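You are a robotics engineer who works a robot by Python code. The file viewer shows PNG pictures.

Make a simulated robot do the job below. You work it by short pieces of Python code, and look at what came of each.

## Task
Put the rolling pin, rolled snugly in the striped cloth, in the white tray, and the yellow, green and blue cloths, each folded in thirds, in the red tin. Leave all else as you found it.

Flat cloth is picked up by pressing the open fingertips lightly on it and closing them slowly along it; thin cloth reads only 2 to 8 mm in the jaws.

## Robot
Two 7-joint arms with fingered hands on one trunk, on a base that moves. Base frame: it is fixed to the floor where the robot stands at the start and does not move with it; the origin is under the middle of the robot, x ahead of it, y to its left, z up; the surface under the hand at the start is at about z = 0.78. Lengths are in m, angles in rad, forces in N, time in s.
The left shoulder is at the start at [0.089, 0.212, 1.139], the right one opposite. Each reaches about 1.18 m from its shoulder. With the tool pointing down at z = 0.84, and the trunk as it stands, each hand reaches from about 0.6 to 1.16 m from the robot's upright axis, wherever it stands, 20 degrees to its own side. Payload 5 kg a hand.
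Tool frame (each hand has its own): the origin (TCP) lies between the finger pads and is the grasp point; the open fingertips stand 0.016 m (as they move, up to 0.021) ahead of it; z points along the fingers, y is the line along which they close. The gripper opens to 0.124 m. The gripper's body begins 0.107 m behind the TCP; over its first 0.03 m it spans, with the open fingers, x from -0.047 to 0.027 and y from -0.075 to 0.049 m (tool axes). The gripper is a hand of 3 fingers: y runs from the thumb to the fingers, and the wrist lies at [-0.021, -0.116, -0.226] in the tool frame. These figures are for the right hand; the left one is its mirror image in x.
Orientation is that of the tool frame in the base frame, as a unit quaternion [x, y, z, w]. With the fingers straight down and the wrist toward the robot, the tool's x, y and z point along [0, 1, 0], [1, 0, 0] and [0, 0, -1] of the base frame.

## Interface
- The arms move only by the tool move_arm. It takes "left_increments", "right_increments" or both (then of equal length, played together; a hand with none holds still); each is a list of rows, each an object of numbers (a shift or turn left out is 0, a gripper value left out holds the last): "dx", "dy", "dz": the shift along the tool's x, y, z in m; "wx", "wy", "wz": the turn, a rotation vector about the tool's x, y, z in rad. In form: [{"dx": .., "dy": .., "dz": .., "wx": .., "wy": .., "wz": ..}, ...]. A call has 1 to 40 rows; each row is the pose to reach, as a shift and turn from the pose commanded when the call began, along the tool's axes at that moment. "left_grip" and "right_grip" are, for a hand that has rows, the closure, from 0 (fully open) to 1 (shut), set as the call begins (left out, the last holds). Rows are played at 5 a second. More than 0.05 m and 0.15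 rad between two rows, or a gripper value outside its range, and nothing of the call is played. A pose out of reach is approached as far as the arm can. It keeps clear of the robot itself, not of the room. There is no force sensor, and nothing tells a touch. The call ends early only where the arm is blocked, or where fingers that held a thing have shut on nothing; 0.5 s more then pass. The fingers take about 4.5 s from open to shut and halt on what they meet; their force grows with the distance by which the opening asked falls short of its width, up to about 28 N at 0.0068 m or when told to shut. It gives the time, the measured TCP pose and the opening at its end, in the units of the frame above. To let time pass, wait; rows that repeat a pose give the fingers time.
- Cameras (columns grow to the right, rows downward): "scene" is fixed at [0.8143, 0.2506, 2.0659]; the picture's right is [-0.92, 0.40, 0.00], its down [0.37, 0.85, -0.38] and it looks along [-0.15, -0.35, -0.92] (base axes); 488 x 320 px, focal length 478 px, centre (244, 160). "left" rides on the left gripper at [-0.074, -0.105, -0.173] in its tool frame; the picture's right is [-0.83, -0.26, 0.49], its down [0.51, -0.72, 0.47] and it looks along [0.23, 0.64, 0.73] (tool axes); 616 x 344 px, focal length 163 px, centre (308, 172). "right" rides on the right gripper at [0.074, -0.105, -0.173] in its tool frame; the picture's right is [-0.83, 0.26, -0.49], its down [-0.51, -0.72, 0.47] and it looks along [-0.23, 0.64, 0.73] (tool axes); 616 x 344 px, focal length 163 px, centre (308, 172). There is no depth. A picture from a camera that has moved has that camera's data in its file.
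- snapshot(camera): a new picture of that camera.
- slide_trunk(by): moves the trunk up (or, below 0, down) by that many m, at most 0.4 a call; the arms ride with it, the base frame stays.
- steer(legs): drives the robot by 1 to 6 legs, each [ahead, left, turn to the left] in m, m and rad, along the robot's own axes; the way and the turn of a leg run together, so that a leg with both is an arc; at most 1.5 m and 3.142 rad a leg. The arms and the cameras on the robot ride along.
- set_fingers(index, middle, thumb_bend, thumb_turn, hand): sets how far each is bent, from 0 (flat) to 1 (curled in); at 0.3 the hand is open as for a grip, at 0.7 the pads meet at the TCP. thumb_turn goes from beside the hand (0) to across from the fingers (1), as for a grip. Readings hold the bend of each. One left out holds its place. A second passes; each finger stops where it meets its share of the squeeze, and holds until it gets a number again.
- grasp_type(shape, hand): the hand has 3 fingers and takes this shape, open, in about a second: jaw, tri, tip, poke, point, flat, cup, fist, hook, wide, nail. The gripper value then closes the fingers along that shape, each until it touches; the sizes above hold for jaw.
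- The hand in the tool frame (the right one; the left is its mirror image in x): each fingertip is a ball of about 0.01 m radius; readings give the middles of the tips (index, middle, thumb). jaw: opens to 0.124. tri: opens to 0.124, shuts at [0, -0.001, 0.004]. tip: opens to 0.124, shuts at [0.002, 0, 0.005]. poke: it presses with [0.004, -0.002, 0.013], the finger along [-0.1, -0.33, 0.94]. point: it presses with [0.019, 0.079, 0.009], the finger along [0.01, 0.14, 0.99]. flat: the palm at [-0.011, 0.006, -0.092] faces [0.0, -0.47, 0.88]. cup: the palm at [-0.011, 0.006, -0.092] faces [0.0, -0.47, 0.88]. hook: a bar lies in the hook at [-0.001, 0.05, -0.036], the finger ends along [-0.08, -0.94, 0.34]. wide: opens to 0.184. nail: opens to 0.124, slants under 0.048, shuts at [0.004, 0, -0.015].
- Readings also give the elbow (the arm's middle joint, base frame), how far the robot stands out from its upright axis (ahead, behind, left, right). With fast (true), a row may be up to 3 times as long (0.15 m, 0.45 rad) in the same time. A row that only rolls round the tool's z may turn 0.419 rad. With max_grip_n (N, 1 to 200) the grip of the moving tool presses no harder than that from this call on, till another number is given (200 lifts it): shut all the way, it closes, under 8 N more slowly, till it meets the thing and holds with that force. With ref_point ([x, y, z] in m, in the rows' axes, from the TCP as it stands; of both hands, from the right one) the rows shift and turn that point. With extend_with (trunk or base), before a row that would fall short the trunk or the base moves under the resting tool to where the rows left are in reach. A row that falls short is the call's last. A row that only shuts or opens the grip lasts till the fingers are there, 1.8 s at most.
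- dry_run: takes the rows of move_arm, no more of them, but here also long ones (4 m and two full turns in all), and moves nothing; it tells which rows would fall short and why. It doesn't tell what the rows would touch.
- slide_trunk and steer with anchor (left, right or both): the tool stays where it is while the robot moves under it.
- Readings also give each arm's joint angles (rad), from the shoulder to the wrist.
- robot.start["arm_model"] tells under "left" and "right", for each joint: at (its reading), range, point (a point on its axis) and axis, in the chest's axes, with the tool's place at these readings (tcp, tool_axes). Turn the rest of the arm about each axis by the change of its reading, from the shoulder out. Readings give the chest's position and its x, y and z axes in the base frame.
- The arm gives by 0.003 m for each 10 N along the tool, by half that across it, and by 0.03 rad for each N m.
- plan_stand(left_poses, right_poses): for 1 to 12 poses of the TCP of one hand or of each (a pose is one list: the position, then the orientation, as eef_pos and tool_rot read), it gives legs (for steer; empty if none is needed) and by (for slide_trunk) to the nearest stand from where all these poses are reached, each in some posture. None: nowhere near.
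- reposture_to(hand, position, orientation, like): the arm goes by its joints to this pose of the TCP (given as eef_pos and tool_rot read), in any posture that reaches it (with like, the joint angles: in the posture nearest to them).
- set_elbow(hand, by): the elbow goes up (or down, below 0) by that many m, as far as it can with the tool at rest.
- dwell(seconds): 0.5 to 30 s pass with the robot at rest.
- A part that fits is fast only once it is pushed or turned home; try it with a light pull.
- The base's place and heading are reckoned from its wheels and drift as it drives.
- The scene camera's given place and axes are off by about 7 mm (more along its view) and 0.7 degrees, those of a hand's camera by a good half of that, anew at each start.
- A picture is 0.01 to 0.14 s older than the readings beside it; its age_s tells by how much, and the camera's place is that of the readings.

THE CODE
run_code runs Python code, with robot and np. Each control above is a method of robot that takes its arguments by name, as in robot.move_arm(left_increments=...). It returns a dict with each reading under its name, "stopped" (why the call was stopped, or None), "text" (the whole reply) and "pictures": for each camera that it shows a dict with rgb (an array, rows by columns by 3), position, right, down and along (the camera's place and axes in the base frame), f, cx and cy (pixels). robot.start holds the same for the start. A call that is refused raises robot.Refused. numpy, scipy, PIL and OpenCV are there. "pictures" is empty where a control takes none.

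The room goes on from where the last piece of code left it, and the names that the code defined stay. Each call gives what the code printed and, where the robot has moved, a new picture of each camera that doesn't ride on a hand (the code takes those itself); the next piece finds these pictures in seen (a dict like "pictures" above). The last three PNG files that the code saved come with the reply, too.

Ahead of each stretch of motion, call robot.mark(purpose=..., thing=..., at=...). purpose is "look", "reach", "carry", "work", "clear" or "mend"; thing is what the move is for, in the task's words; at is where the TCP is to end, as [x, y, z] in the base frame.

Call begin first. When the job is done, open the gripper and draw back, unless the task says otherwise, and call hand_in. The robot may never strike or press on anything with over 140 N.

Request:
begin()

```text
The code runs in /workdir/runs/start0.
clock: 0.0
left_eef_pos: [0.8401, 0.1864, 0.9316]
left_tool_rot: [0.71, 0.705, -0.004, 0.001]
left_grip_width: 0.1238
left_shape: jaw
left_bend: [0.3, 0.3, 0.3, 0.97]
left_fingertips: [[-0.0087, 0.0713, 0.0043], [0.0159, 0.0719, 0.0047], [0.0005, -0.0722, 0.0017]]
left_joint angles: [1.501, 0.539, -0.565, 1.777, 0.611, -1.7, 0.595]
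left_elbow: [0.441, 0.441, 0.907]
right_eef_pos: [0.5811, -0.3764, 1.0166]
right_tool_rot: [0.706, 0.708, 0.001, 0.002]
right_grip_width: 0.1238
right_shape: jaw
right_bend: [0.3, 0.3, 0.3, 0.97]
right_fingertips: [[0.0093, 0.071, 0.0044], [-0.0165, 0.0715, 0.0041], [0.0, -0.0719, 0.0018]]
right_joint angles: [1.11, 1.391, -0.171, 2.33, -1.906, 1.482, -2.368]
right_elbow: [0.1661, -0.681, 1.0779]
trunk travel left (down, up): [-0.331, 0.233]
robot x, y, heading: [0.0027, 0.0004, 0.005]
stands out: [0.94, 0.29, 0.54, 0.77]
chest position: [0.0725, -0.0, 1.1502]
chest axes: [[0.8338, 0.0, -0.5521], [0.0, 1.0, 0.0], [0.5521, 0.0, 0.8338]]
at 0 s; pictures: scene
```

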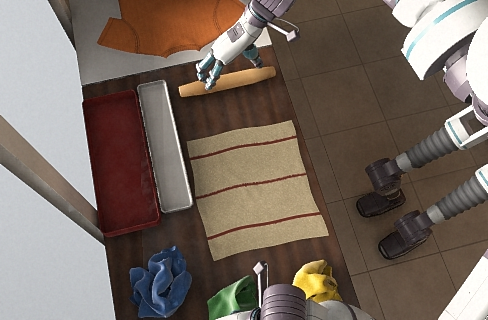

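```python
import numpy as np, json
from PIL import Image
print({k:(v if k not in('pictures','text') else None) for k,v in robot.start.items()})
def save(p,name,s=2):
    im=Image.fromarray(p['rgb']); im=im.resize((im.width*s,im.height*s),Image.LANCZOS); im.save(name)
P={}
for c in ['scene','left','right']:
    r=robot.snapshot(camera=c)
    P[c]=r['pictures'][c]
    print(c,{k:v for k,v in P[c].items() if k!='rgb'})
    save(P[c],c+'.png',3 if c=='scene' else 2)
```

```text
{'stopped': None, 'text': None, 'clock': 0.0, 'left_eef_pos': [0.8401, 0.1864, 0.9316], 'left_tool_rot': [0.71, 0.705, -0.004, 0.001], 'left_grip_width': 0.1238, 'left_shape': 'jaw', 'left_bend': [0.3, 0.3, 0.3, 0.97], 'left_fingertips': [[-0.0087, 0.0713, 0.0043], [0.0159, 0.0719, 0.0047], [0.0005, -0.0722, 0.0017]], 'left_joint angles': [1.501, 0.539, -0.565, 1.777, 0.611, -1.7, 0.595], 'left_elbow': [0.441, 0.441, 0.907], 'right_eef_pos': [0.5811, -0.3764, 1.0166], 'right_tool_rot': [0.706, 0.708, 0.001, 0.002], 'right_grip_width': 0.1238, 'right_shape': 'jaw', 'right_bend': [0.3, 0.3, 0.3, 0.97], 'right_fingertips': [[0.0093, 0.071, 0.0044], [-0.0165, 0.0715, 0.0041], [0.0, -0.0719, 0.0018]], 'right_joint angles': [1.11, 1.391, -0.171, 2.33, -1.906, 1.482, -2.368], 'right_elbow': [0.1661, -0.681, 1.0779], 'trunk travel left (down, up)': [-0.331, 0.233], 'robot x, y, heading': [0.0027, 0.0004, 0.005], 'stands out': [0.94, 0.29, 0.54, 0.77], 'chest position': [0.0725, -0.0, 1.1502], 'chest axes': [[0.8338, 0.0, -0.5521], [0.0, 1.0, 0.0], [0.5521, 0.0, 0.8338]], 'pictures': None, 'arm_model': {'left': {'at': [1.50168, 0.53896, -0.56584, 1.77727, 0.61139, -1.7003, 0.59498], 'range': [[-1.15192, 2.96706], [-0.40143, 2.56563], [-2.56563, 2.56563], [0.03491, 2.51327], [-2.86234, 2.86234], [-2.00713, 2.00713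], [-3.00197, 3.00197]], 'point': [[0.02, 0.1279, 0.0], [0.02, 0.2117, 0.0], [0.1429, 0.2854, -0.0085], [0.4415, 0.4407, 0.0012], [0.4953, 0.3769, 0.1208], [0.5404, 0.2101, 0.3664], [0.5922, 0.2095, 0.3478]], 'axis': [[0.0, -1.0, 0.0], [0.069, 0.0, 0.9976], [-0.8562, -0.5132, 0.0592], [0.3952, -0.7245, -0.5647], [-0.1502, 0.5555, -0.8178], [-0.1966, -0.8275, -0.526], [-0.9414, 0.0094, 0.3371]], 'slides': [False, False, False, False, False, False, False], 'tcp': [0.7608, 0.1864, 0.2415], 'tool_axes': [[0.0093, 1.0, -0.002], [0.8358, -0.0066, 0.549], [0.549, -0.0068, -0.8358]]}, 'right': {'at': [1.1109, 1.39138, -0.17087, 2.32932, -1.90538, 1.48213, -2.36806], 'range': [[-1.15192, 2.96706], [-0.40143, 2.56563], [-2.56563, 2.56563], [0.03491, 2.51327], [-2.86234, 2.86234], [-2.00713, 2.00713], [-3.00197, 3.00197]], 'point': [[0.02, -0.128, 0.0], [0.02, -0.2117, 0.0], [0.0429, -0.353, -0.0114], [0.1176, -0.6814, -0.0089], [0.181, -0.6075, 0.0997], [0.276, -0.3977, 0.2924], [0.3279, -0.3976, 0.2743]], 'axis': [[0.0, -1.0, 0.0], [-0.4439, 0.0, -0.8961], [0.1599, -0.984, -0.0792], [-0.7934, -0.1758, 0.5828], [0.3164, 0.6988, 0.6415], [-0.2308, 0.7127, -0.6625], [0.9445, 0.0006, -0.3284]], 'slides': [False, False, False, False, False, False, False], 'tcp': [0.4977, -0.3764, 0.1694], 'tool_axes': [[-0.0019, 1.0, -0.0037], [0.8307, 0.0036, 0.5567], [0.5567, -0.002, -0.8307]]}}}
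scene {'position': array([0.8143, 0.2506, 2.0659]), 'right': array([-0.9179,  0.3967,  0.    ]), 'down': array([ 0.3663,  0.8475, -0.3841]), 'along': array([-0.1524, -0.3526, -0.9233]), 'f': 477.7, 'cx': 244.0, 'cy': 160.0, 'age_s': 0.021}
left {'position': array([0.7356, 0.1152, 1.105 ]), 'right': array([-0.2702, -0.8314, -0.4856]), 'down': array([-0.7197,  0.5095, -0.4718]), 'along': array([ 0.6396,  0.2219, -0.736 ]), 'f': 163.1, 'cx': 308.0, 'cy': 172.0, 'age_s': 0.04}
right {'position': array([ 0.4753, -0.3029,  1.1895]), 'right': array([ 0.2613, -0.8285,  0.4953]), 'down': array([-0.7177, -0.5099, -0.4741]), 'along': array([ 0.6454, -0.2317, -0.7279]), 'f': 163.1, 'cx': 308.0, 'cy': 172.0, 'age_s': 0.036}
at 0 s; pictures: scene.png, left.png, right.png
```

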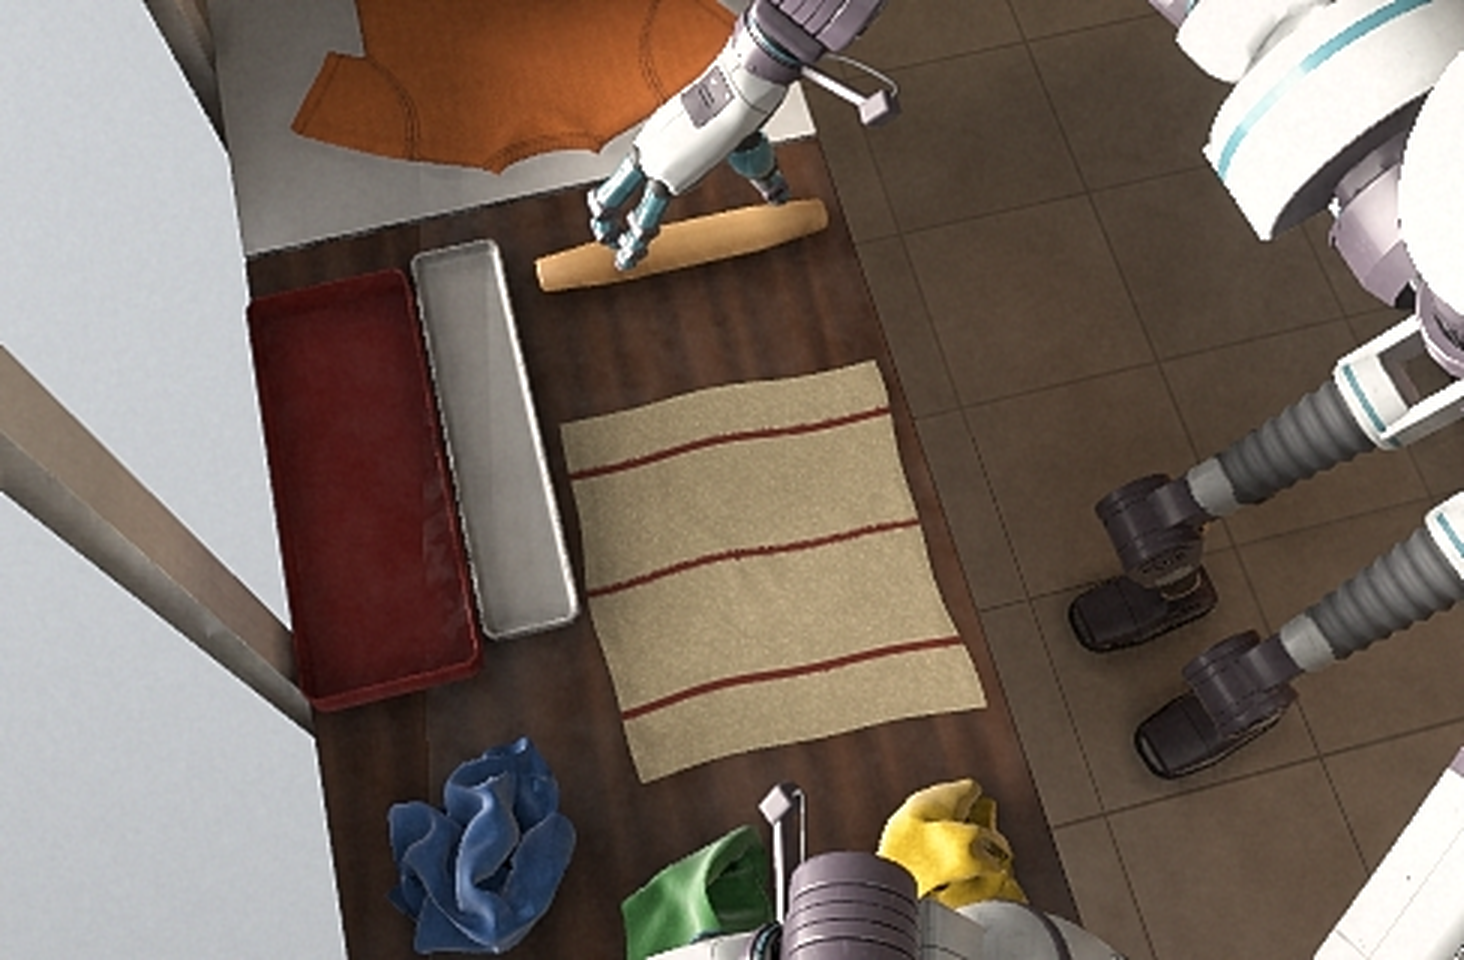

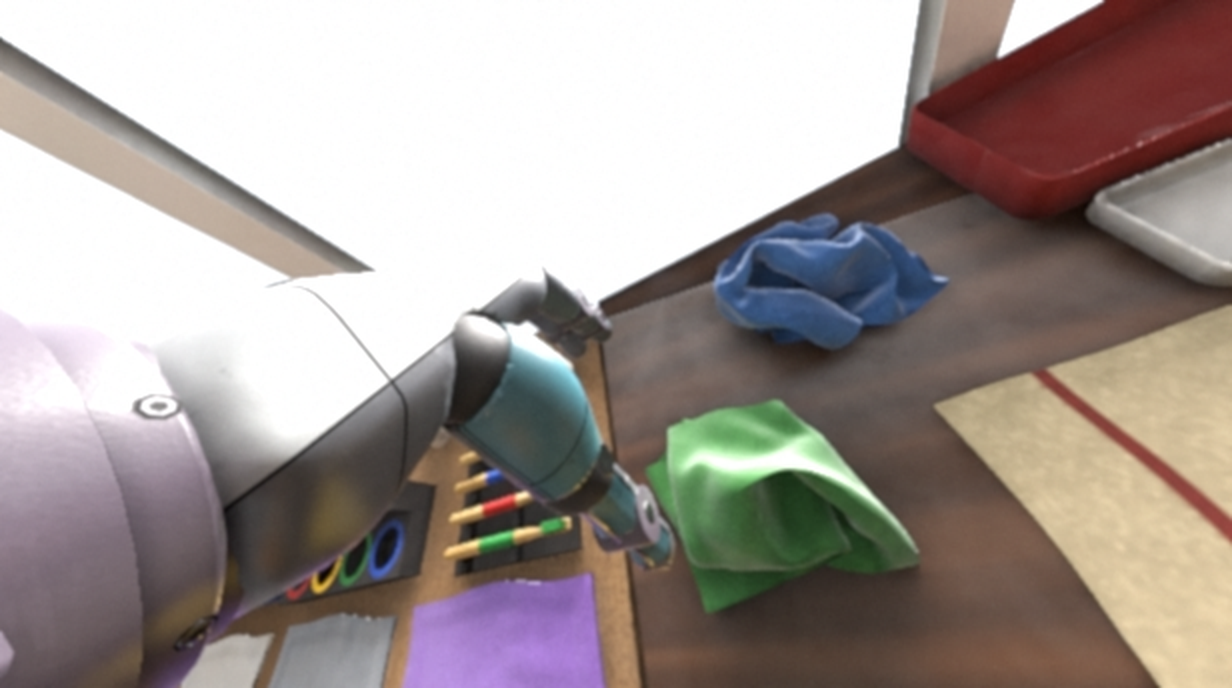

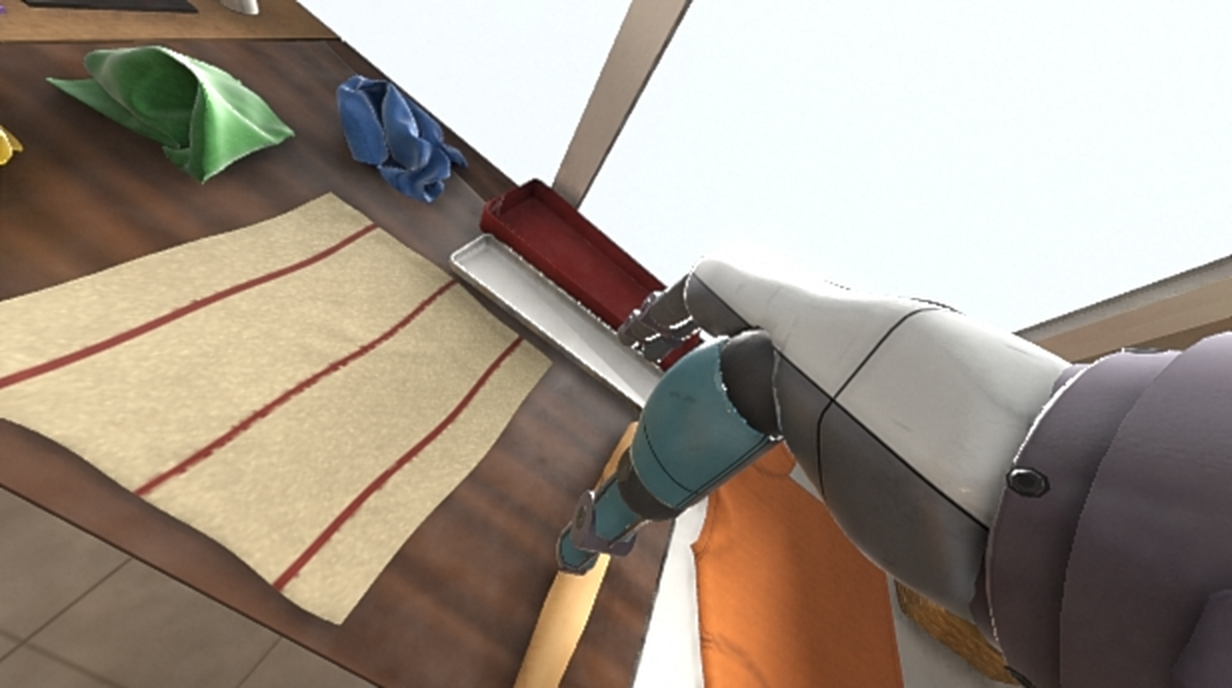

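```python
import cv2
from PIL import ImageDraw
from scipy.spatial.transform import Rotation as Rot
ZT=0.78
def ray(p,u,v):
    d=np.array(p['along'])+ (u-p['cx'])/p['f']*np.array(p['right'])+(v-p['cy'])/p['f']*np.array(p['down'])
    return np.array(p['position']),d/np.linalg.norm(d)
def bp(p,u,v,z=None):
    z=ZT if z is None else z
    o,d=ray(p,u,v); return o+d*(z-o[2])/d[2]
def proj(p,X):
    X=np.asarray(X,float)-np.array(p['position'])
    w=X@np.array(p['along'])
    return np.stack([p['cx']+p['f']*(X@np.array(p['right']))/w,p['cy']+p['f']*(X@np.array(p['down']))/w],-1),w
def tri(obs):
    A=np.zeros((3,3));b=np.zeros(3)
    for p,u,v in obs:
        o,d=ray(p,u,v);M=np.eye(3)-np.outer(d,d);A+=M;b+=M@o
    X=np.linalg.solve(A,b)
    return X,[float(np.linalg.norm(np.cross(X-ray(p,u,v)[0],ray(p,u,v)[1]))) for p,u,v in obs]
def ortho(p,name=None,xr=(0.35,1.3),yr=(-0.7,0.5),z=None,res=0.001,grid=0.05,marks=()):
    # picture: up = +x, left = +y
    z=ZT if z is None else z
    xs=np.arange(xr[1],xr[0],-res); ys=np.arange(yr[1],yr[0],-res)
    Y,X=np.meshgrid(ys,xs)
    uv,w=proj(p,np.stack([X,Y,np.full_like(X,z)],-1))
    uv[w<=0.01]=-100
    im=cv2.remap(p['rgb'],(uv[...,0]-0.5).astype(np.float32),(uv[...,1]-0.5).astype(np.float32),cv2.INTER_CUBIC)
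    I=Image.fromarray(im); D=ImageDraw.Draw(I,'RGBA')
    if grid:
        for x in np.arange(np.ceil(xr[0]/grid)*grid,xr[1],grid):
            r=(xr[1]-x)/res; D.line([(0,r),(I.width,r)],fill=(0,255,255,70)); D.text((2,r-11),'%.2f'%x,fill=(255,255,0,255))
        for y in np.arange(np.ceil(yr[0]/grid)*grid,yr[1],grid):
            c=(yr[1]-y)/res; D.line([(c,0),(c,I.height)],fill=(0,255,255,70)); D.text((c+2,2),'%.2f'%y,fill=(255,255,0,255))
    for m in marks:
        c=(yr[1]-m[1])/res;r=(xr[1]-m[0])/res; D.ellipse([c-4,r-4,c+4,r+4],outline=(255,0,255,255),width=2)
    if name: I.save(name)
    return I
ortho(P['scene'],'o1.png'); ortho(P['left'],'o2.png',yr=(-0.5,0.7)); ortho(P['right'],'o3.png')
```

```text
at 0 s; pictures: o1.png, o2.png, o3.png
```

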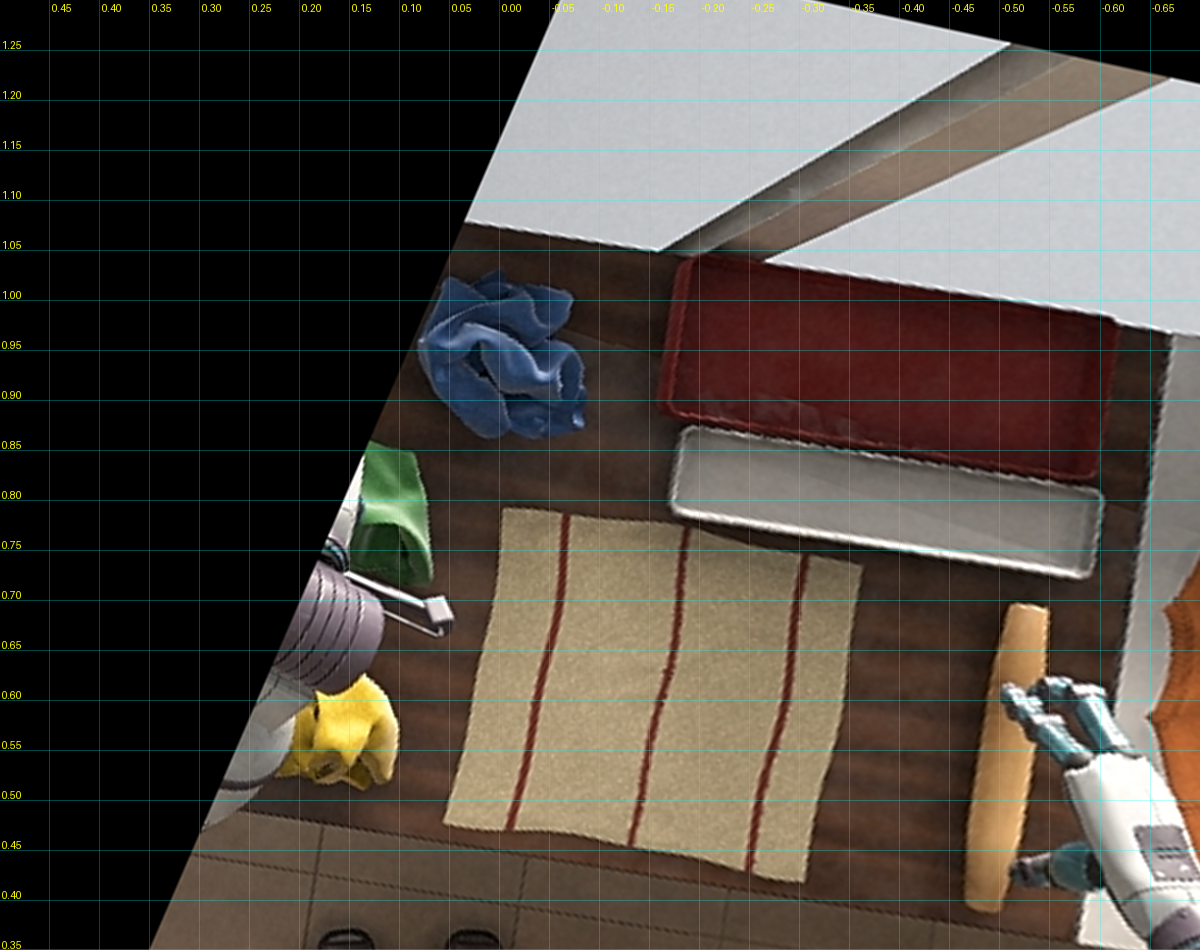

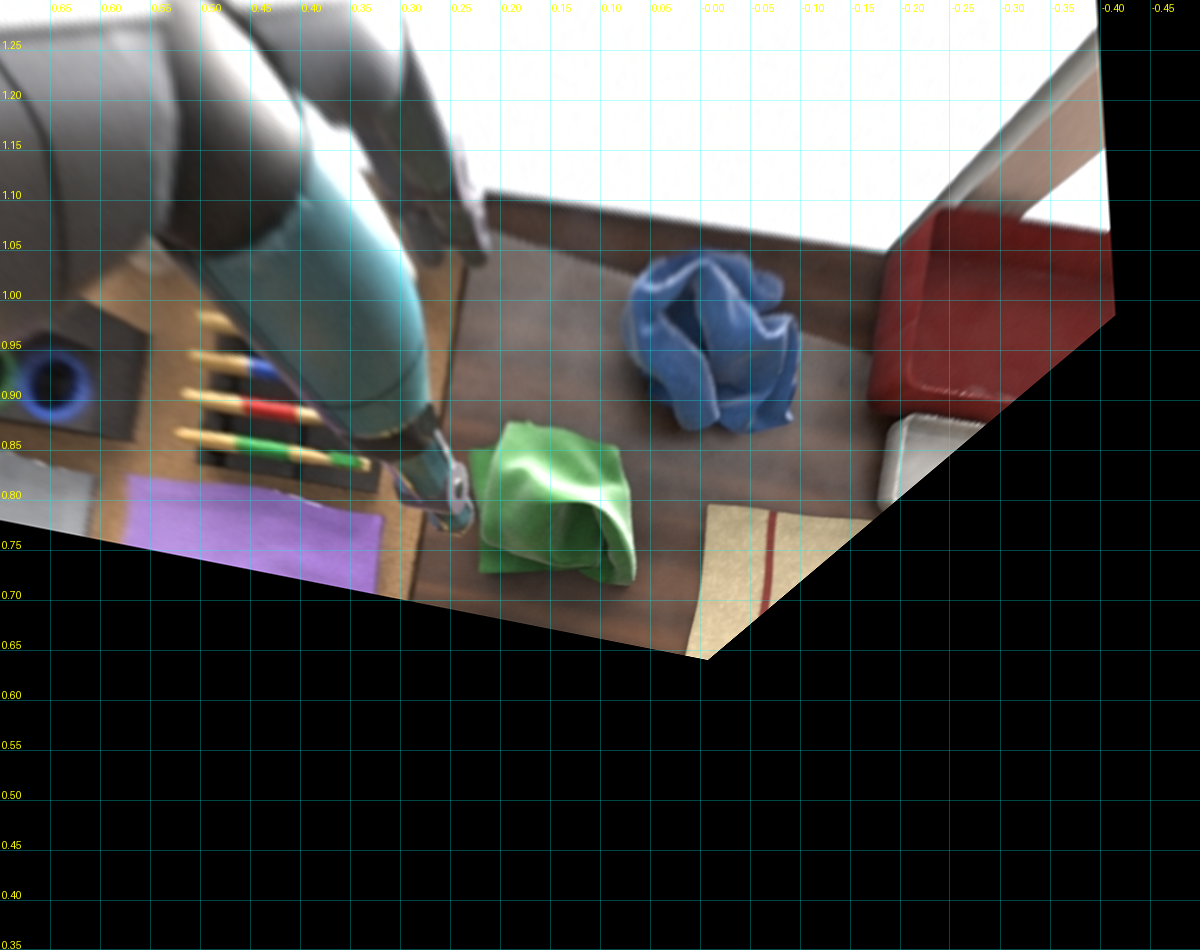

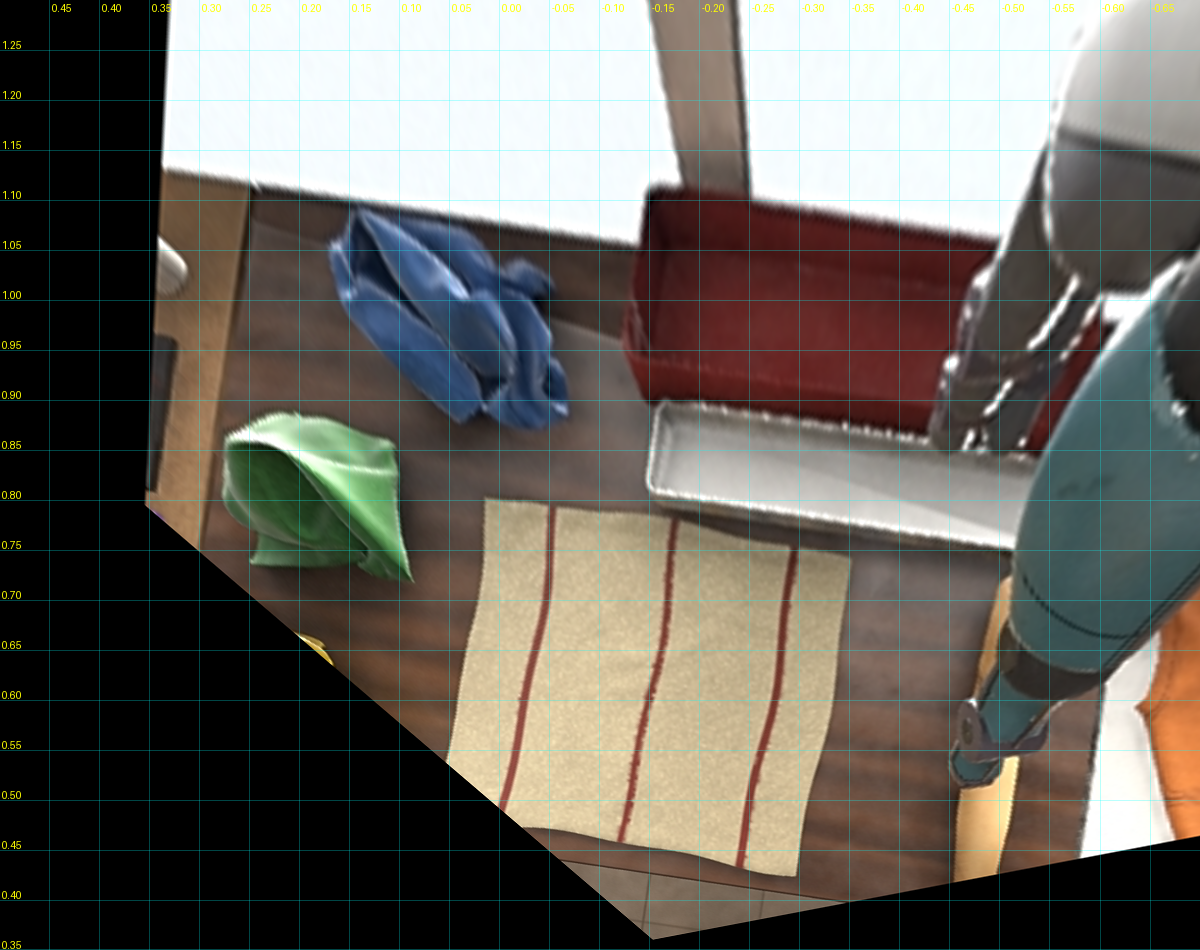

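```python
import time
TH=np.radians(-8.7)
U=np.array([np.cos(TH),np.sin(TH),0]);V=np.array([-np.sin(TH),np.cos(TH),0]);W=np.array([0,0,1.])
RT=np.stack([U,V,W],1)
def T2B(p): return RT@np.asarray(p,float)
def B2T(p): return RT.T@np.asarray(p,float)
R0=np.array([[0,1,0],[1,0,0],[0,0,-1.]]).T
def ori(yaw=0,pitch=0,roll=0):
    # table frame; yaw (deg) about up, pitch>0: fingers lean away from the wrist side (toward tool +y)
    return RT@Rot.from_euler('z',yaw,degrees=True).as_matrix()@R0@Rot.from_euler('x',-pitch,degrees=True).as_matrix()@Rot.from_euler('y',roll,degrees=True).as_matrix()
S={'r':robot.start}
def meas(h,r=None):
    r=r or S['r']; return np.array(r[h+'_eef_pos']),Rot.from_quat(r[h+'_tool_rot']).as_matrix()
CMD={h:meas(h) for h in('left','right')}
def row(p0,R0_,p,R):
    d=R0_.T@(p-p0); w=Rot.from_matrix(R0_.T@R).as_rotvec()
    return dict(dx=float(d[0]),dy=float(d[1]),dz=float(d[2]),wx=float(w[0]),wy=float(w[1]),wz=float(w[2]))
def dry(h,poses):
    p0,Ra=CMD[h]
    r=robot.dry_run(**{h+'_increments':[row(p0,Ra,p,R) for p,R in poses]})
    return r['text']
print(ori(0,28)[:,2])
print(dry('right',[(T2B([0.61,-0.417,0.9]),ori(90)),(T2B([0.61,-0.417,0.80]),ori(90))]))
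print(dry('right',[(T2B([0.48,-0.2,0.9]),ori(0)),(T2B([0.48,-0.2,0.79]),ori(0))]))
print(dry('left',[(T2B([0.48,0.1,0.9]),ori(0)),(T2B([0.48,0.1,0.79]),ori(0))]))
print(dry('right',[(T2B([0.58,-0.05,0.9]),ori(0)),(T2B([0.58,-0.05,0.80]),ori(0))]))
print(dry('right',[(T2B([0.55,-0.05,0.9]),ori(0,28)),(T2B([0.55,-0.05,0.76]),ori(0,28))]))
print([m for m in dir(robot) if not m.startswith('_')])
```

```text
[ 0.46406977 -0.07101265 -0.88294759]
right hand would fall short: row 1, 2 (row 1: joint 7 at its end (1 is at the shoulder); short by 0.122 m and 0.977 rad; another posture of the arm reaches the last pose; with extend_with the robot looks for a place from which the rows are in reach)
right fingertips at the last pose, as now bent (base frame): [[0.542, -0.433, 0.796], [0.567, -0.436, 0.795], [0.529, -0.576, 0.798]]
right hand would fall short: row 1, 2 (row 1: joint 4 at its end (1 is at the shoulder); short by 0.127 m and 0.105 rad; the last pose is in reach with the trunk moved by 0.15 m; with extend_with the robot looks for a place from which the rows are in reach)
right fingertips at the last pose, as now bent (base frame): [[0.516, -0.272, 0.786], [0.513, -0.297, 0.785], [0.373, -0.26, 0.788]]
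left hand would fall short: row 1, 2 (row 1: joint 4 at its end (1 is at the shoulder); short by 0.045 m and 0.017 rad; the last pose is in reach with the trunk moved by 0.05 m; with extend_with the robot looks for a place from which the rows are in reach)
left fingertips at the last pose, as now bent (base frame): [[0.559, 0.007, 0.786], [0.563, 0.031, 0.785], [0.419, 0.037, 0.788]]
every row is in reach
right fingertips at the last pose, as now bent (base frame): [[0.637, -0.139, 0.796], [0.635, -0.164, 0.795], [0.495, -0.126, 0.798]]
right hand would fall short: row 1, 2 (row 1: joint 4 at its end (1 is at the shoulder); short by 0.199 m and 0.367 rad; the last pose is in reach with the trunk moved by 0.05 m; with extend_with the robot looks for a place from which the rows are in reach)
right fingertips at the last pose, as now bent (base frame): [[0.601, -0.134, 0.79], [0.599, -0.159, 0.789], [0.474, -0.123, 0.724]]
['Refused', 'start']
at 0 s; pictures: scene
```

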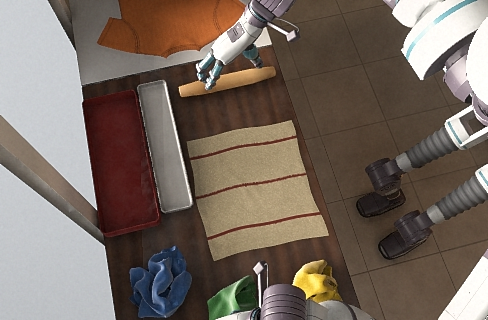

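```python
from scipy.optimize import least_squares
AM=robot.start['arm_model']
def fk_chest(h,q,pts=False):
    m=AM[h];R=np.eye(3);t=np.zeros(3);PP=[]
    for i in range(7):
        a=np.array(m['axis'][i]);a=a/np.linalg.norm(a);p=np.array(m['point'][i])
        PP.append(R@p+t)
        Ri=Rot.from_rotvec(a*(q[i]-m['at'][i])).as_matrix()
        t=R@(p-Ri@p)+t;R=R@Ri
    o=(R@np.array(m['tcp'])+t,R@np.array(m['tool_axes']).T)
    return o+(PP,) if pts else o
def chest(r=None):
    r=r or S['r'];return np.array(r['chest position']),np.array(r['chest axes']).T
def fk(h,q,ch=None):
    c,Rc=ch or chest();p,R,PP=fk_chest(h,q,True);return c+Rc@p,Rc@R,[c+Rc@x for x in PP]
for h in('left','right'):
    p,R,PP=fk(h,robot.start[h+'_joint angles']);print(p,Rot.from_matrix(R).as_quat());print(np.round(PP,3))
def ik(h,p,R,q0,ch=None,w=0.02):
    rg=np.array(AM[h]['range']);q0=np.clip(q0,rg[:,0]+0.051,rg[:,1]-0.051)
    def f(q):
        a,B,_=fk(h,q,ch);return np.r_[(a-p)*10,Rot.from_matrix(R.T@B).as_rotvec()*2,w*(q-q0)]
    s=least_squares(f,q0,bounds=(rg[:,0]+0.05,rg[:,1]-0.05),max_nfev=60)
    return s.x,np.linalg.norm(s.fun[:3])/10,np.linalg.norm(s.fun[3:6])/2
def pose7(p,R): return [float(x) for x in p]+[float(x) for x in Rot.from_matrix(R).as_quat()]
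print(robot.plan_stand(right_poses=[pose7(T2B([0.61,-0.417,0.80]),ori(90)),pose7(T2B([0.48,-0.2,0.79]),ori(0)),pose7(T2B([0.55,-0.05,0.76]),ori(0,28)),pose7(T2B([0.98,-0.38,0.80]),ori(0))],left_poses=[pose7(T2B([0.48,0.1,0.79]),ori(0)),pose7(T2B([0.98,-0.1,0.80]),ori(0))])['text'])
```

```text
[0.84030779 0.18674857 0.93132655] [ 0.70915513  0.70504071 -0.00386866  0.00127755]
[[0.089 0.128 1.139]
 [0.089 0.212 1.139]
 [0.187 0.285 1.064]
 [0.441 0.441 0.907]
 [0.552 0.377 0.977]
 [0.725 0.21  1.157]
 [0.758 0.21  1.113]]
[ 0.58085499 -0.37609752  1.01614285] [0.7056041  0.70860071 0.00104712 0.00260508]
[[ 0.089 -0.128  1.139]
 [ 0.089 -0.212  1.139]
 [ 0.102 -0.353  1.117]
 [ 0.166 -0.681  1.078]
 [ 0.278 -0.607  1.133]
 [ 0.464 -0.397  1.241]
 [ 0.497 -0.397  1.197]]
legs: [[0.075, -0.3, 0.0]]
by: 0.1
at 0 s; pictures: scene
```

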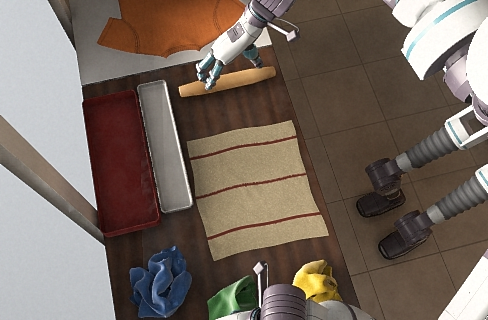

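```python
def ch_guess(u,v,z,pitch):
    Rc=RT@Rot.from_euler('y',pitch,degrees=True).as_matrix()
    return T2B([u,v,z]),Rc
qR=np.array(robot.start['right_joint angles']);qL=np.array(robot.start['left_joint angles'])
qRb=qR.copy();qRb[4]+=np.pi;qRb[5]*=-1;qRb[6]+=np.pi
tests=[('pin90',[0.61,-0.417,0.80],ori(90)),('pin-90',[0.61,-0.417,0.80],ori(-90)),('near',[0.47,-0.2,0.79],ori(0)),('near45',[0.47,-0.2,0.79],ori(45)),('near90',[0.47,-0.2,0.79],ori(90)),('flat',[0.46,-0.05,0.8],ori(0,28)),('tin',[0.98,-0.39,0.80],ori(0)),('tin90',[0.98,-0.39,0.80],ori(80)),('high',[0.6,-0.2,1.15],ori(0,30))]
for cu,cz,cp in[(0.0725,1.15,33.5),(-0.03,1.15,33.5),(-0.06,1.15,33.5),(-0.02,1.25,22)]:
    ch=ch_guess(cu,-0.08,cz,cp);print('chest',cu,cz,cp)
    for n,p,R in tests:
        for q0 in(qR,qRb):
            q,e,er=ik('right',T2B(p),R,q0,ch);print('   ',n,np.round(q,2),round(e,3),round(er,2),end=' | ')
        print()
```

```text
chest 0.0725 1.15 33.5
    pin90 [ 2.66  1.21 -2.52  2.26 -2.27  0.55 -2.95] 0.06 0.62 |     pin90 [ 1.    0.96 -0.27  1.87  1.66 -1.6  -1.03] 0.0 0.0 | 
    pin-90 [ 2.11  1.01 -1.78  2.12 -2.    1.96 -0.47] 0.0 0.0 |     pin-90 [ 2.11  1.01 -1.78  2.12  1.14 -1.96  2.68] 0.0 0.0 | 
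    near [ 1.17  0.71 -0.86  2.46 -2.58  1.96 -2.  ] 0.038 0.2 |     near [ 1.17  0.71 -0.86  2.46  0.56 -1.96  1.14] 0.038 0.2 | 
    near45 [ 1.    0.96 -0.65  2.46 -2.16  1.31 -2.82] 0.017 0.1 |     near45 [ 1.    0.96 -0.64  2.46  0.99 -1.31  0.32] 0.017 0.1 | 
    near90 [ 2.65  0.9  -2.52  2.45 -2.05  0.4  -2.95] 0.016 0.16 |     near90 [ 1.03  0.91 -0.59  2.35  1.42 -1.38 -0.51] 0.0 0.0 | 
    flat [ 2.45 -0.24 -2.4   2.46 -2.39  1.96 -0.22] 0.022 0.1 |     flat [ 0.89  0.33 -1.29  2.46 -0.81 -1.88  0.97] 0.022 0.1 | 
    tin [ 1.57  0.58 -0.71  1.23 -2.44  1.22 -2.78] 0.0 0.0 |     tin [ 1.57  0.58 -0.71  1.23  0.7  -1.22  0.36] 0.0 0.0 | 
    tin90 [ 2.01  0.32 -2.52  0.08 -2.81 -1.47 -1.8 ] 0.004 0.27 |     tin90 [ 1.93  0.29 -0.45  0.23  1.15 -1.55 -1.58] 0.001 0.01 | 
    high [ 1.98  0.76 -0.84  2.46 -2.35  1.96 -1.93] 0.015 0.09 |     high [ 1.98  0.76 -0.84  2.46  0.79 -1.96  1.21] 0.015 0.09 | 
chest -0.03 1.15 33.5
    pin90 [ 2.61  1.11 -2.52  2.04 -2.32  0.28 -2.95] 0.05 0.65 |     pin90 [ 1.24  0.81 -0.4   1.59  1.57 -1.68 -1.12] 0.0 0.0 | 
    pin-90 [ 2.02  0.89 -1.64  1.85 -2.08  1.96 -0.65] 0.0 0.0 |     pin-90 [ 2.02  0.89 -1.64  1.85  1.07 -1.96  2.49] 0.0 0.0 | 
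    near [ 1.13  0.74 -0.79  2.42 -2.72  1.76 -2.09] 0.0 0.0 |     near [ 1.13  0.74 -0.79  2.42  0.42 -1.76  1.05] 0.0 0.0 | 
    near45 [ 1.11  0.88 -0.67  2.32 -2.21  1.31 -2.87] 0.0 0.0 |     near45 [ 1.11  0.88 -0.67  2.32  0.93 -1.31  0.27] 0.0 0.0 | 
    near90 [ 2.66  0.8  -2.52  2.27 -2.02  0.3  -2.95] 0.021 0.25 |     near90 [ 1.16  0.78 -0.61  2.1   1.44 -1.46 -0.63] 0.0 0.0 | 
    flat [ 2.34  0.22 -2.3   2.41 -2.81  1.82 -0.73] 0.0 0.0 |     flat [ 1.04  0.43 -1.13  2.41 -0.45 -1.73  1.05] 0.0 0.0 | 
    tin [ 1.84  0.4  -0.94  0.67 -2.26  0.99 -2.95] 0.0 0.0 |     tin [ 1.79  0.36 -0.73  0.67  0.73 -1.04  0.13] 0.0 0.0 | 
    tin90 [ 2.03  0.29 -2.52  0.1  -2.81 -1.21 -1.85] 0.036 0.36 |     tin90 [ 1.97  0.26 -0.66  0.16  1.33 -1.28 -1.63] 0.039 0.24 | 
    high [ 1.75  0.65 -0.69  2.32 -2.64  1.83 -2.19] 0.0 0.0 |     high [ 1.75  0.65 -0.69  2.32  0.5  -1.83  0.95] 0.0 0.0 | 
chest -0.06 1.15 33.5
    pin90 [ 2.6   1.07 -2.52  1.97 -2.33  0.2  -2.95] 0.048 0.66 |     pin90 [ 1.31  0.77 -0.43  1.49  1.55 -1.7  -1.16] 0.0 0.0 | 
    pin-90 [ 2.    0.85 -1.6   1.76 -2.11  1.96 -0.71] 0.0 0.0 |     pin-90 [ 2.    0.85 -1.6   1.76  1.04 -1.96  2.43] 0.0 0.0 | 
    near [ 1.16  0.72 -0.78  2.35 -2.7   1.73 -2.12] 0.0 0.0 |     near [ 1.16  0.72 -0.78  2.35  0.44 -1.73  1.02] 0.0 0.0 | 
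    near45 [ 1.15  0.85 -0.68  2.25 -2.19  1.31 -2.91] 0.0 0.0 |     near45 [ 1.15  0.85 -0.68  2.25  0.95 -1.31  0.23] 0.0 0.0 | 
    near90 [ 2.65  0.78 -2.52  2.22 -2.02  0.27 -2.95] 0.022 0.28 |     near90 [ 1.2   0.74 -0.61  2.03  1.44 -1.48 -0.67] 0.0 0.0 | 
    flat [ 2.37  0.24 -2.32  2.36 -2.81  1.74 -0.74] 0.0 0.0 |     flat [ 1.07  0.43 -1.09  2.36 -0.4  -1.68  1.06] 0.0 0.0 | 
    tin [ 2.04  0.34 -1.65  0.46 -1.64  0.77 -2.95] 0.004 0.03 |     tin [ 1.93  0.22 -0.7   0.27  0.75 -0.91 -0.04] 0.0 0.0 | 
    tin90 [ 2.04  0.29 -2.52  0.13 -2.81 -1.12 -1.87] 0.048 0.41 |     tin90 [ 1.97  0.25 -0.69  0.16  1.35 -1.2  -1.64] 0.052 0.31 | 
    high [ 1.74  0.64 -0.69  2.26 -2.66  1.78 -2.23] 0.0 0.0 |     high [ 1.74  0.64 -0.69  2.26  0.48 -1.78  0.91] 0.0 0.0 | 
chest -0.02 1.25 22
    pin90 [ 2.2   1.08 -2.52  1.9  -2.5   0.02 -2.95] 0.039 0.55 |     pin90 [ 0.93  0.82 -0.45  1.54  1.54 -1.54 -1.24] 0.0 0.0 | 
    pin-90 [ 1.48  0.86 -1.41  1.8  -2.31  1.96 -0.69] 0.0 0.0 |     pin-90 [ 1.48  0.86 -1.41  1.8   0.83 -1.96  2.45] 0.0 0.0 | 
    near [ 1.15  0.9  -1.31  2.34 -2.81  1.48 -1.78] 0.0 0.0 |     near [ 0.76  0.76 -0.86  2.34  0.24 -1.56  1.06] 0.0 0.0 | 
    near45 [ 0.78  0.91 -0.79  2.25 -2.36  1.11 -2.9 ] 0.0 0.0 |     near45 [ 0.78  0.91 -0.79  2.25  0.78 -1.11  0.24] 0.0 0.0 | 
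    near90 [ 2.24  0.78 -2.52  2.16 -2.17  0.22 -2.95] 0.014 0.18 |     near90 [ 0.86  0.81 -0.72  2.04  1.36 -1.29 -0.74] 0.0 0.0 | 
    flat [ 2.06  0.02 -2.52  2.28 -2.81  1.81 -0.48] 0.002 0.02 |     flat [ 0.7   0.49 -1.18  2.28 -0.59 -1.53  1.18] 0.0 0.0 | 
    tin [ 1.56  0.38 -1.02  0.6  -2.21  0.84 -2.95] 0.0 0.0 |     tin [ 1.5   0.34 -0.75  0.6   0.73 -0.9   0.12] 0.0 0.0 | 
    tin90 [ 1.74  0.28 -2.52  0.13 -2.81 -1.1  -1.93] 0.039 0.34 |     tin90 [ 1.67  0.26 -0.76  0.16  1.45 -1.17 -1.7 ] 0.043 0.26 | 
    high [ 1.33  0.71 -0.74  2.41 -2.81  1.73 -2.15] 0.0 0.0 |     high [ 1.33  0.71 -0.74  2.41  0.33 -1.73  0.99] 0.0 0.0 |
at 0 s; pictures: none, as the robot has not moved
```

```python
def upd(r,sync=()):
    S['r']=r
    for h in sync: CMD[h]=meas(h)
    if r.get('stopped'): print('STOPPED:',r['stopped'])
    return r
def status():
    r=S['r']
    for h in('left','right'):
        p,R=meas(h);print(h,'T',np.round(B2T(p),4),'err(T)',np.round(B2T(p-CMD[h][0])*1000,1),'rot err',np.round(Rot.from_matrix(CMD[h][1].T@R).as_rotvec(),3),'w',r[h+'_grip_width'],'q',r[h+'_joint angles'],'elbow',np.round(B2T(r[h+'_elbow']),3))
    print('t',r['clock'])
robot.mark(purpose='reach',thing='rolling pin',at=[float(x) for x in T2B([0.61,-0.417,0.80])])
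r=upd(robot.slide_trunk(by=0.1),('left','right'));print(r['text'])
```

```text
clock: 1.8
left_eef_pos: [0.8407, 0.1862, 1.0304]
left_tool_rot: [0.71, 0.705, -0.003, -0.001]
left_grip_width: 0.1238
left_shape: jaw
left_bend: [0.3, 0.3, 0.3, 0.97]
left_fingertips: [[-0.0087, 0.0713, 0.0043], [0.0159, 0.0719, 0.0047], [0.0005, -0.0722, 0.0017]]
left_joint angles: [1.354, 0.415, -0.431, 1.726, 0.487, -1.754, 0.463]
left_elbow: [0.4341, 0.3911, 0.9769]
right_eef_pos: [0.5809, -0.3769, 1.1157]
right_tool_rot: [0.706, 0.708, 0.001, 0.002]
right_grip_width: 0.1238
right_shape: jaw
right_bend: [0.3, 0.3, 0.3, 0.97]
right_fingertips: [[0.0093, 0.071, 0.0044], [-0.0165, 0.0715, 0.0041], [0.0, -0.0719, 0.0018]]
right_joint angles: [1.145, 1.372, -0.309, 2.292, -1.913, 1.487, -2.379]
right_elbow: [0.164, -0.6788, 1.1749]
trunk travel left (down, up): [-0.431, 0.133]
robot x, y, heading: [0.0028, 0.0003, 0.005]
stands out: [0.94, 0.26, 0.48, 0.77]
chest position: [0.0554, -0.0003, 1.2453]
chest axes: [[0.8872, 0.0001, -0.4613], [0.0, 1.0, 0.0002], [0.4613, -0.0001, 0.8872]]
at 2 s; pictures: scene
```

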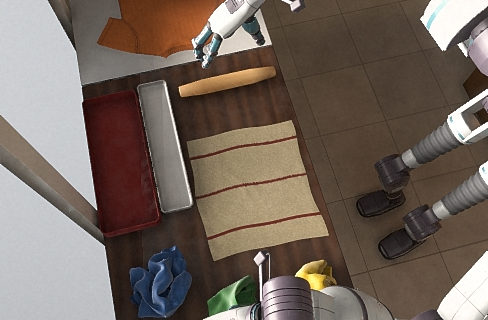

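```python
def snap(*cs):
    return {c:robot.snapshot(camera=c)['pictures'][c] for c in (cs or ('scene','left','right'))}
P1=snap()
def orthoT(p,name=None,ur=(0.40,1.10),vr=(-0.6,0.4),z=None,res=0.001,grid=0.05,marks=()):
    z=ZT if z is None else z
    us=ur[1]-(np.arange(int(round((ur[1]-ur[0])/res)))+0.5)*res; vs=vr[1]-(np.arange(int(round((vr[1]-vr[0])/res)))+0.5)*res
    Vv,Uu=np.meshgrid(vs,us)
    X=np.stack([Uu,Vv,np.full_like(Uu,z)],-1)@RT.T
    uv,w=proj(p,X); uv[w<=0.01]=-100
    im=cv2.remap(p['rgb'],(uv[...,0]-0.5).astype(np.float32),(uv[...,1]-0.5).astype(np.float32),cv2.INTER_CUBIC)
    I=Image.fromarray(im); D=ImageDraw.Draw(I,'RGBA')
    if grid:
        for x in np.arange(np.ceil(ur[0]/grid-1e-6)*grid,ur[1],grid):
            r=(ur[1]-x)/res; D.line([(0,r),(I.width,r)],fill=(0,255,255,60)); D.text((2,r-11),'%.2f'%x,fill=(255,255,0,255))
        for y in np.arange(np.ceil(vr[0]/grid-1e-6)*grid,vr[1],grid):
            c=(vr[1]-y)/res; D.line([(c,0),(c,I.height)],fill=(0,255,255,60)); D.text((c+2,2),'%.2f'%y,fill=(255,255,0,255))
    for m in marks:
        c=(vr[1]-m[1])/res;r=(ur[1]-m[0])/res; D.ellipse([c-4,r-4,c+4,r+4],outline=(255,0,255,255),width=2)
    if name: I.save(name)
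    return I
orthoT(P1['scene'],'o1.png');orthoT(P1['left'],'o2.png');orthoT(P1['right'],'o3.png')
```

```text
at 2 s; pictures: o1.png, o2.png, o3.png
```

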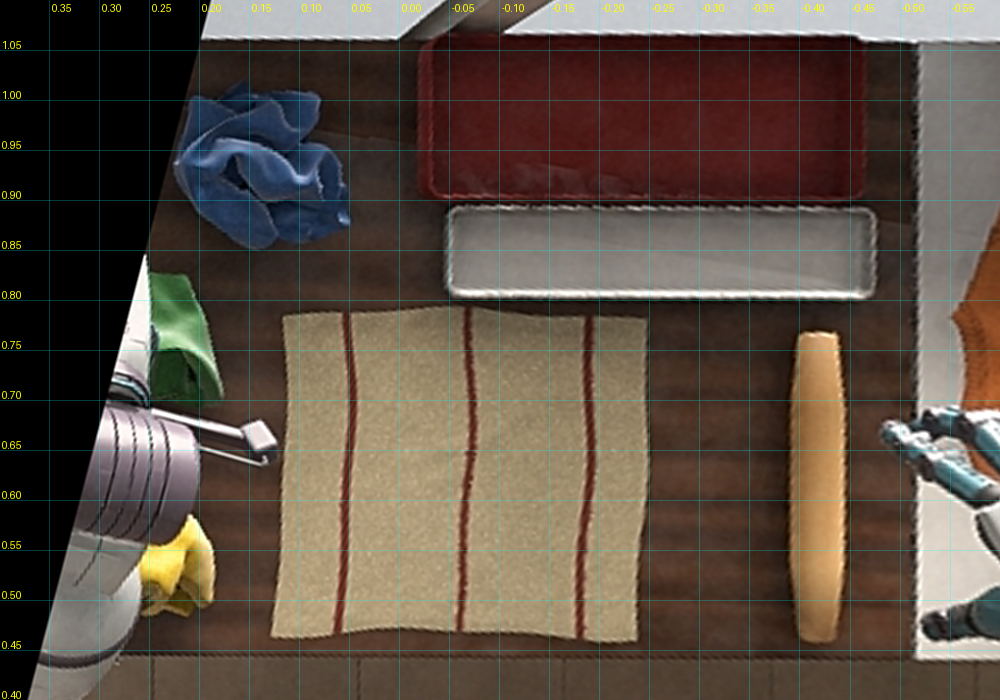

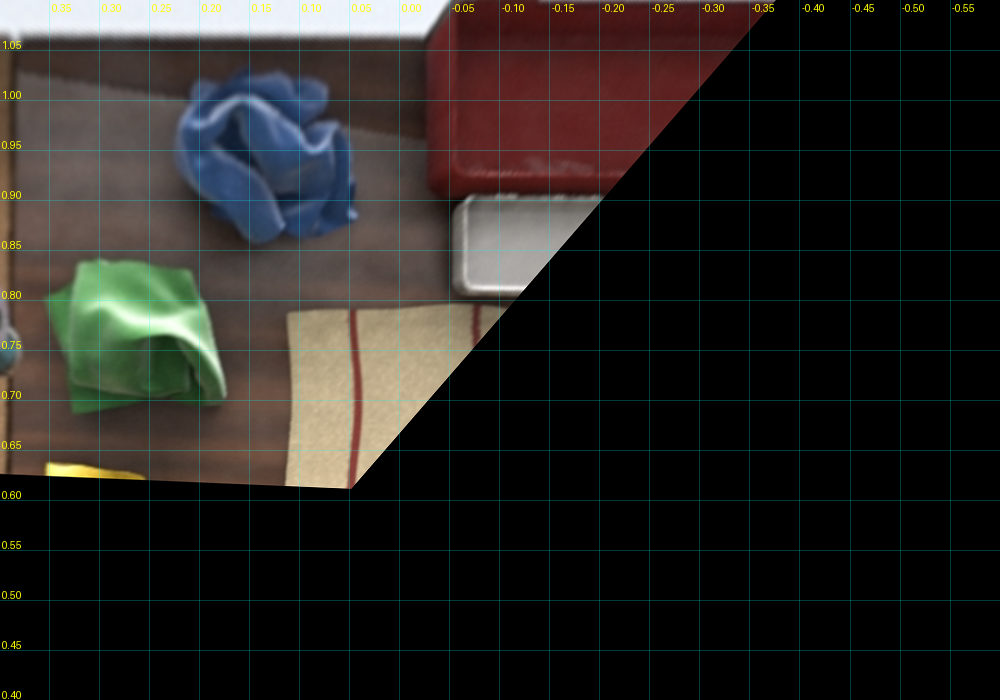

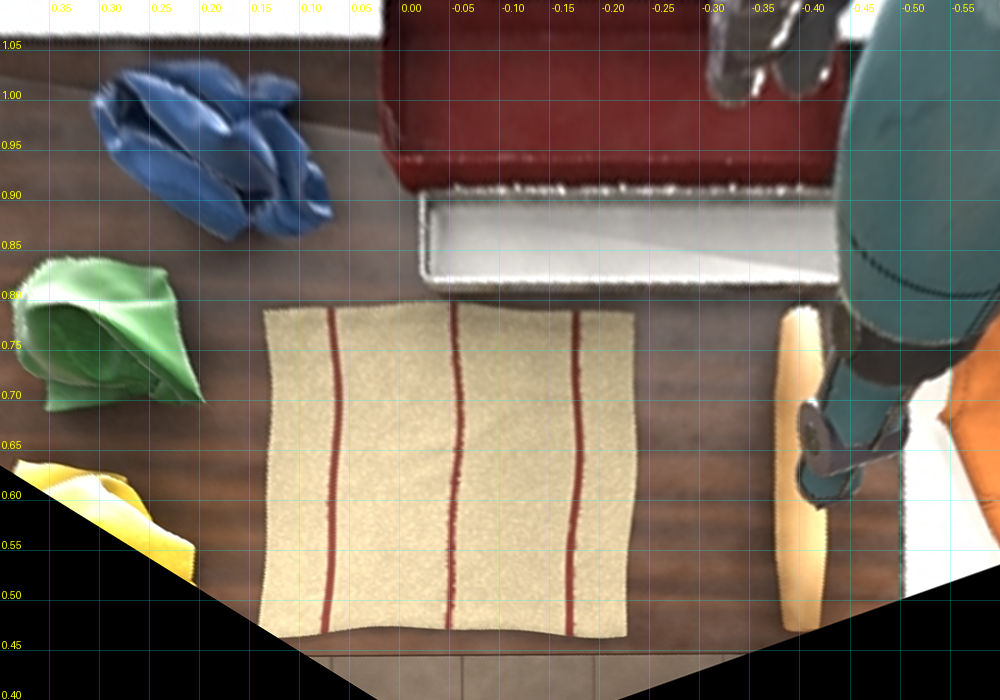

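```python
views={'s':P1['scene'],'l0':P['left'],'l1':P1['left'],'r0':P['right'],'r1':P1['right']}
feat=[(0.785,0.116),(0.788,0.053),(0.793,-0.069),(0.784,-0.190),(0.782,-0.247),(0.464,0.127),(0.466,0.061),(0.469,-0.061),(0.460,-0.181),(0.460,-0.238)]
def patch(p,c,hw=0.045,res=0.001,z=0.785):
    I=np.array(orthoT(p,None,(c[0]-hw,c[0]+hw),(c[1]-hw,c[1]+hw),z=z,res=res,grid=0)).astype(np.float32)
    return I
obs=[]
for i,c in enumerate(feat):
    t=patch(views['s'],c,0.018)[...,1]
    obs.append(('s',i,proj(views['s'],T2B([c[0],c[1],0.785]))[0]))
    for k in('l0','l1','r0','r1'):
        uv,_=proj(views[k],T2B([c[0],c[1],0.785]))
        if not(10<uv[0]<606 and 10<uv[1]<334): continue
        I=patch(views[k],c,0.045)[...,1]
        m=cv2.matchTemplate(I,t,cv2.TM_CCOEFF_NORMED);_,mx,_,loc=cv2.minMaxLoc(m)
        du=-(loc[1]-27)*0.001;dv=-(loc[0]-27)*0.001
        print(i,k,round(mx,2),du,dv)
        if mx>0.85: obs.append((k,i,proj(views[k],T2B([c[0]+du,c[1]+dv,0.785]))[0]))
def corr(p,e):
    q=dict(p);Rm=np.stack([p['right'],p['down'],p['along']],1)
    Rn=Rm@Rot.from_rotvec(e[3:]).as_matrix();q['position']=np.array(p['position'])+Rm@e[:3]
    q['right'],q['down'],q['along']=Rn.T;return q
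def res_(x):
    E={'s':x[0:6],'l':x[6:12],'r':x[12:18]};z=x[18];F=x[19:].reshape(-1,2);o=[]
    for k,i,uv in obs: o+=list((proj(corr(views[k],E[k[0]]),T2B([F[i,0],F[i,1],z]))[0]-uv)/0.4)
    o+=list(x[0:3]/np.array([.004,.004,.007]))+list(x[3:6]/0.007)
    for a in(6,12): o+=list(x[a:a+3]/0.0035)+list(x[a+3:a+6]/0.005)
    o.append((z-0.783)/0.01);return np.array(o)
s=least_squares(res_,np.r_[np.zeros(18),0.785,np.array(feat).ravel()])
print(np.round(s.x[:18].reshape(3,6),4),s.x[18],np.sqrt(np.linalg.inv(s.jac.T@s.jac)[18,18]),s.cost);print(np.round(s.x[19:].reshape(-1,2),4))
```

```text
0 l0 0.98 0.003 -0.004
0 l1 0.98 0.002 -0.004
0 r0 0.98 0.003 0.013000000000000001
0 r1 0.98 0.002 0.014
1 l0 0.97 0.003 -0.005
1 l1 0.98 0.002 -0.005
1 r0 0.98 0.002 0.01
1 r1 0.98 0.002 0.011
2 l1 0.94 0.004 -0.008
2 r0 0.81 0.013000000000000001 0.01
2 r1 0.84 0.009000000000000001 0.011
3 r0 0.95 0.003 0.009000000000000001
3 r1 0.95 0.003 0.01
4 r0 0.92 0.002 0.01
4 r1 0.96 0.003 0.011
6 r1 0.98 0.0 0.009000000000000001
7 r0 0.98 0.002 0.007
7 r1 0.99 0.002 0.008
8 r0 0.98 0.003 0.007
8 r1 0.98 0.003 0.008
9 r0 0.98 0.004 0.007
9 r1 0.98 0.003 0.008
[[-0.0002 -0.0001 -0.0003 -0.001  -0.0023 -0.0042]
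 [-0.0015  0.0021  0.0019  0.0016 -0.0054  0.0026]
 [ 0.0027  0.001  -0.0003 -0.0035  0.0085 -0.0032]] 0.7869458935291052 0.0034146084299618343 7.738817297526711
[[ 0.7873  0.1182]
 [ 0.7904  0.0547]
 [ 0.7965 -0.0681]
 [ 0.7878 -0.1881]
 [ 0.7856 -0.2444]
 [ 0.4668  0.127 ]
 [ 0.4686  0.061 ]
 [ 0.4729 -0.061 ]
 [ 0.4644 -0.1802]
 [ 0.4648 -0.2371]]
at 2 s; pictures: none, as the robot has not moved
```

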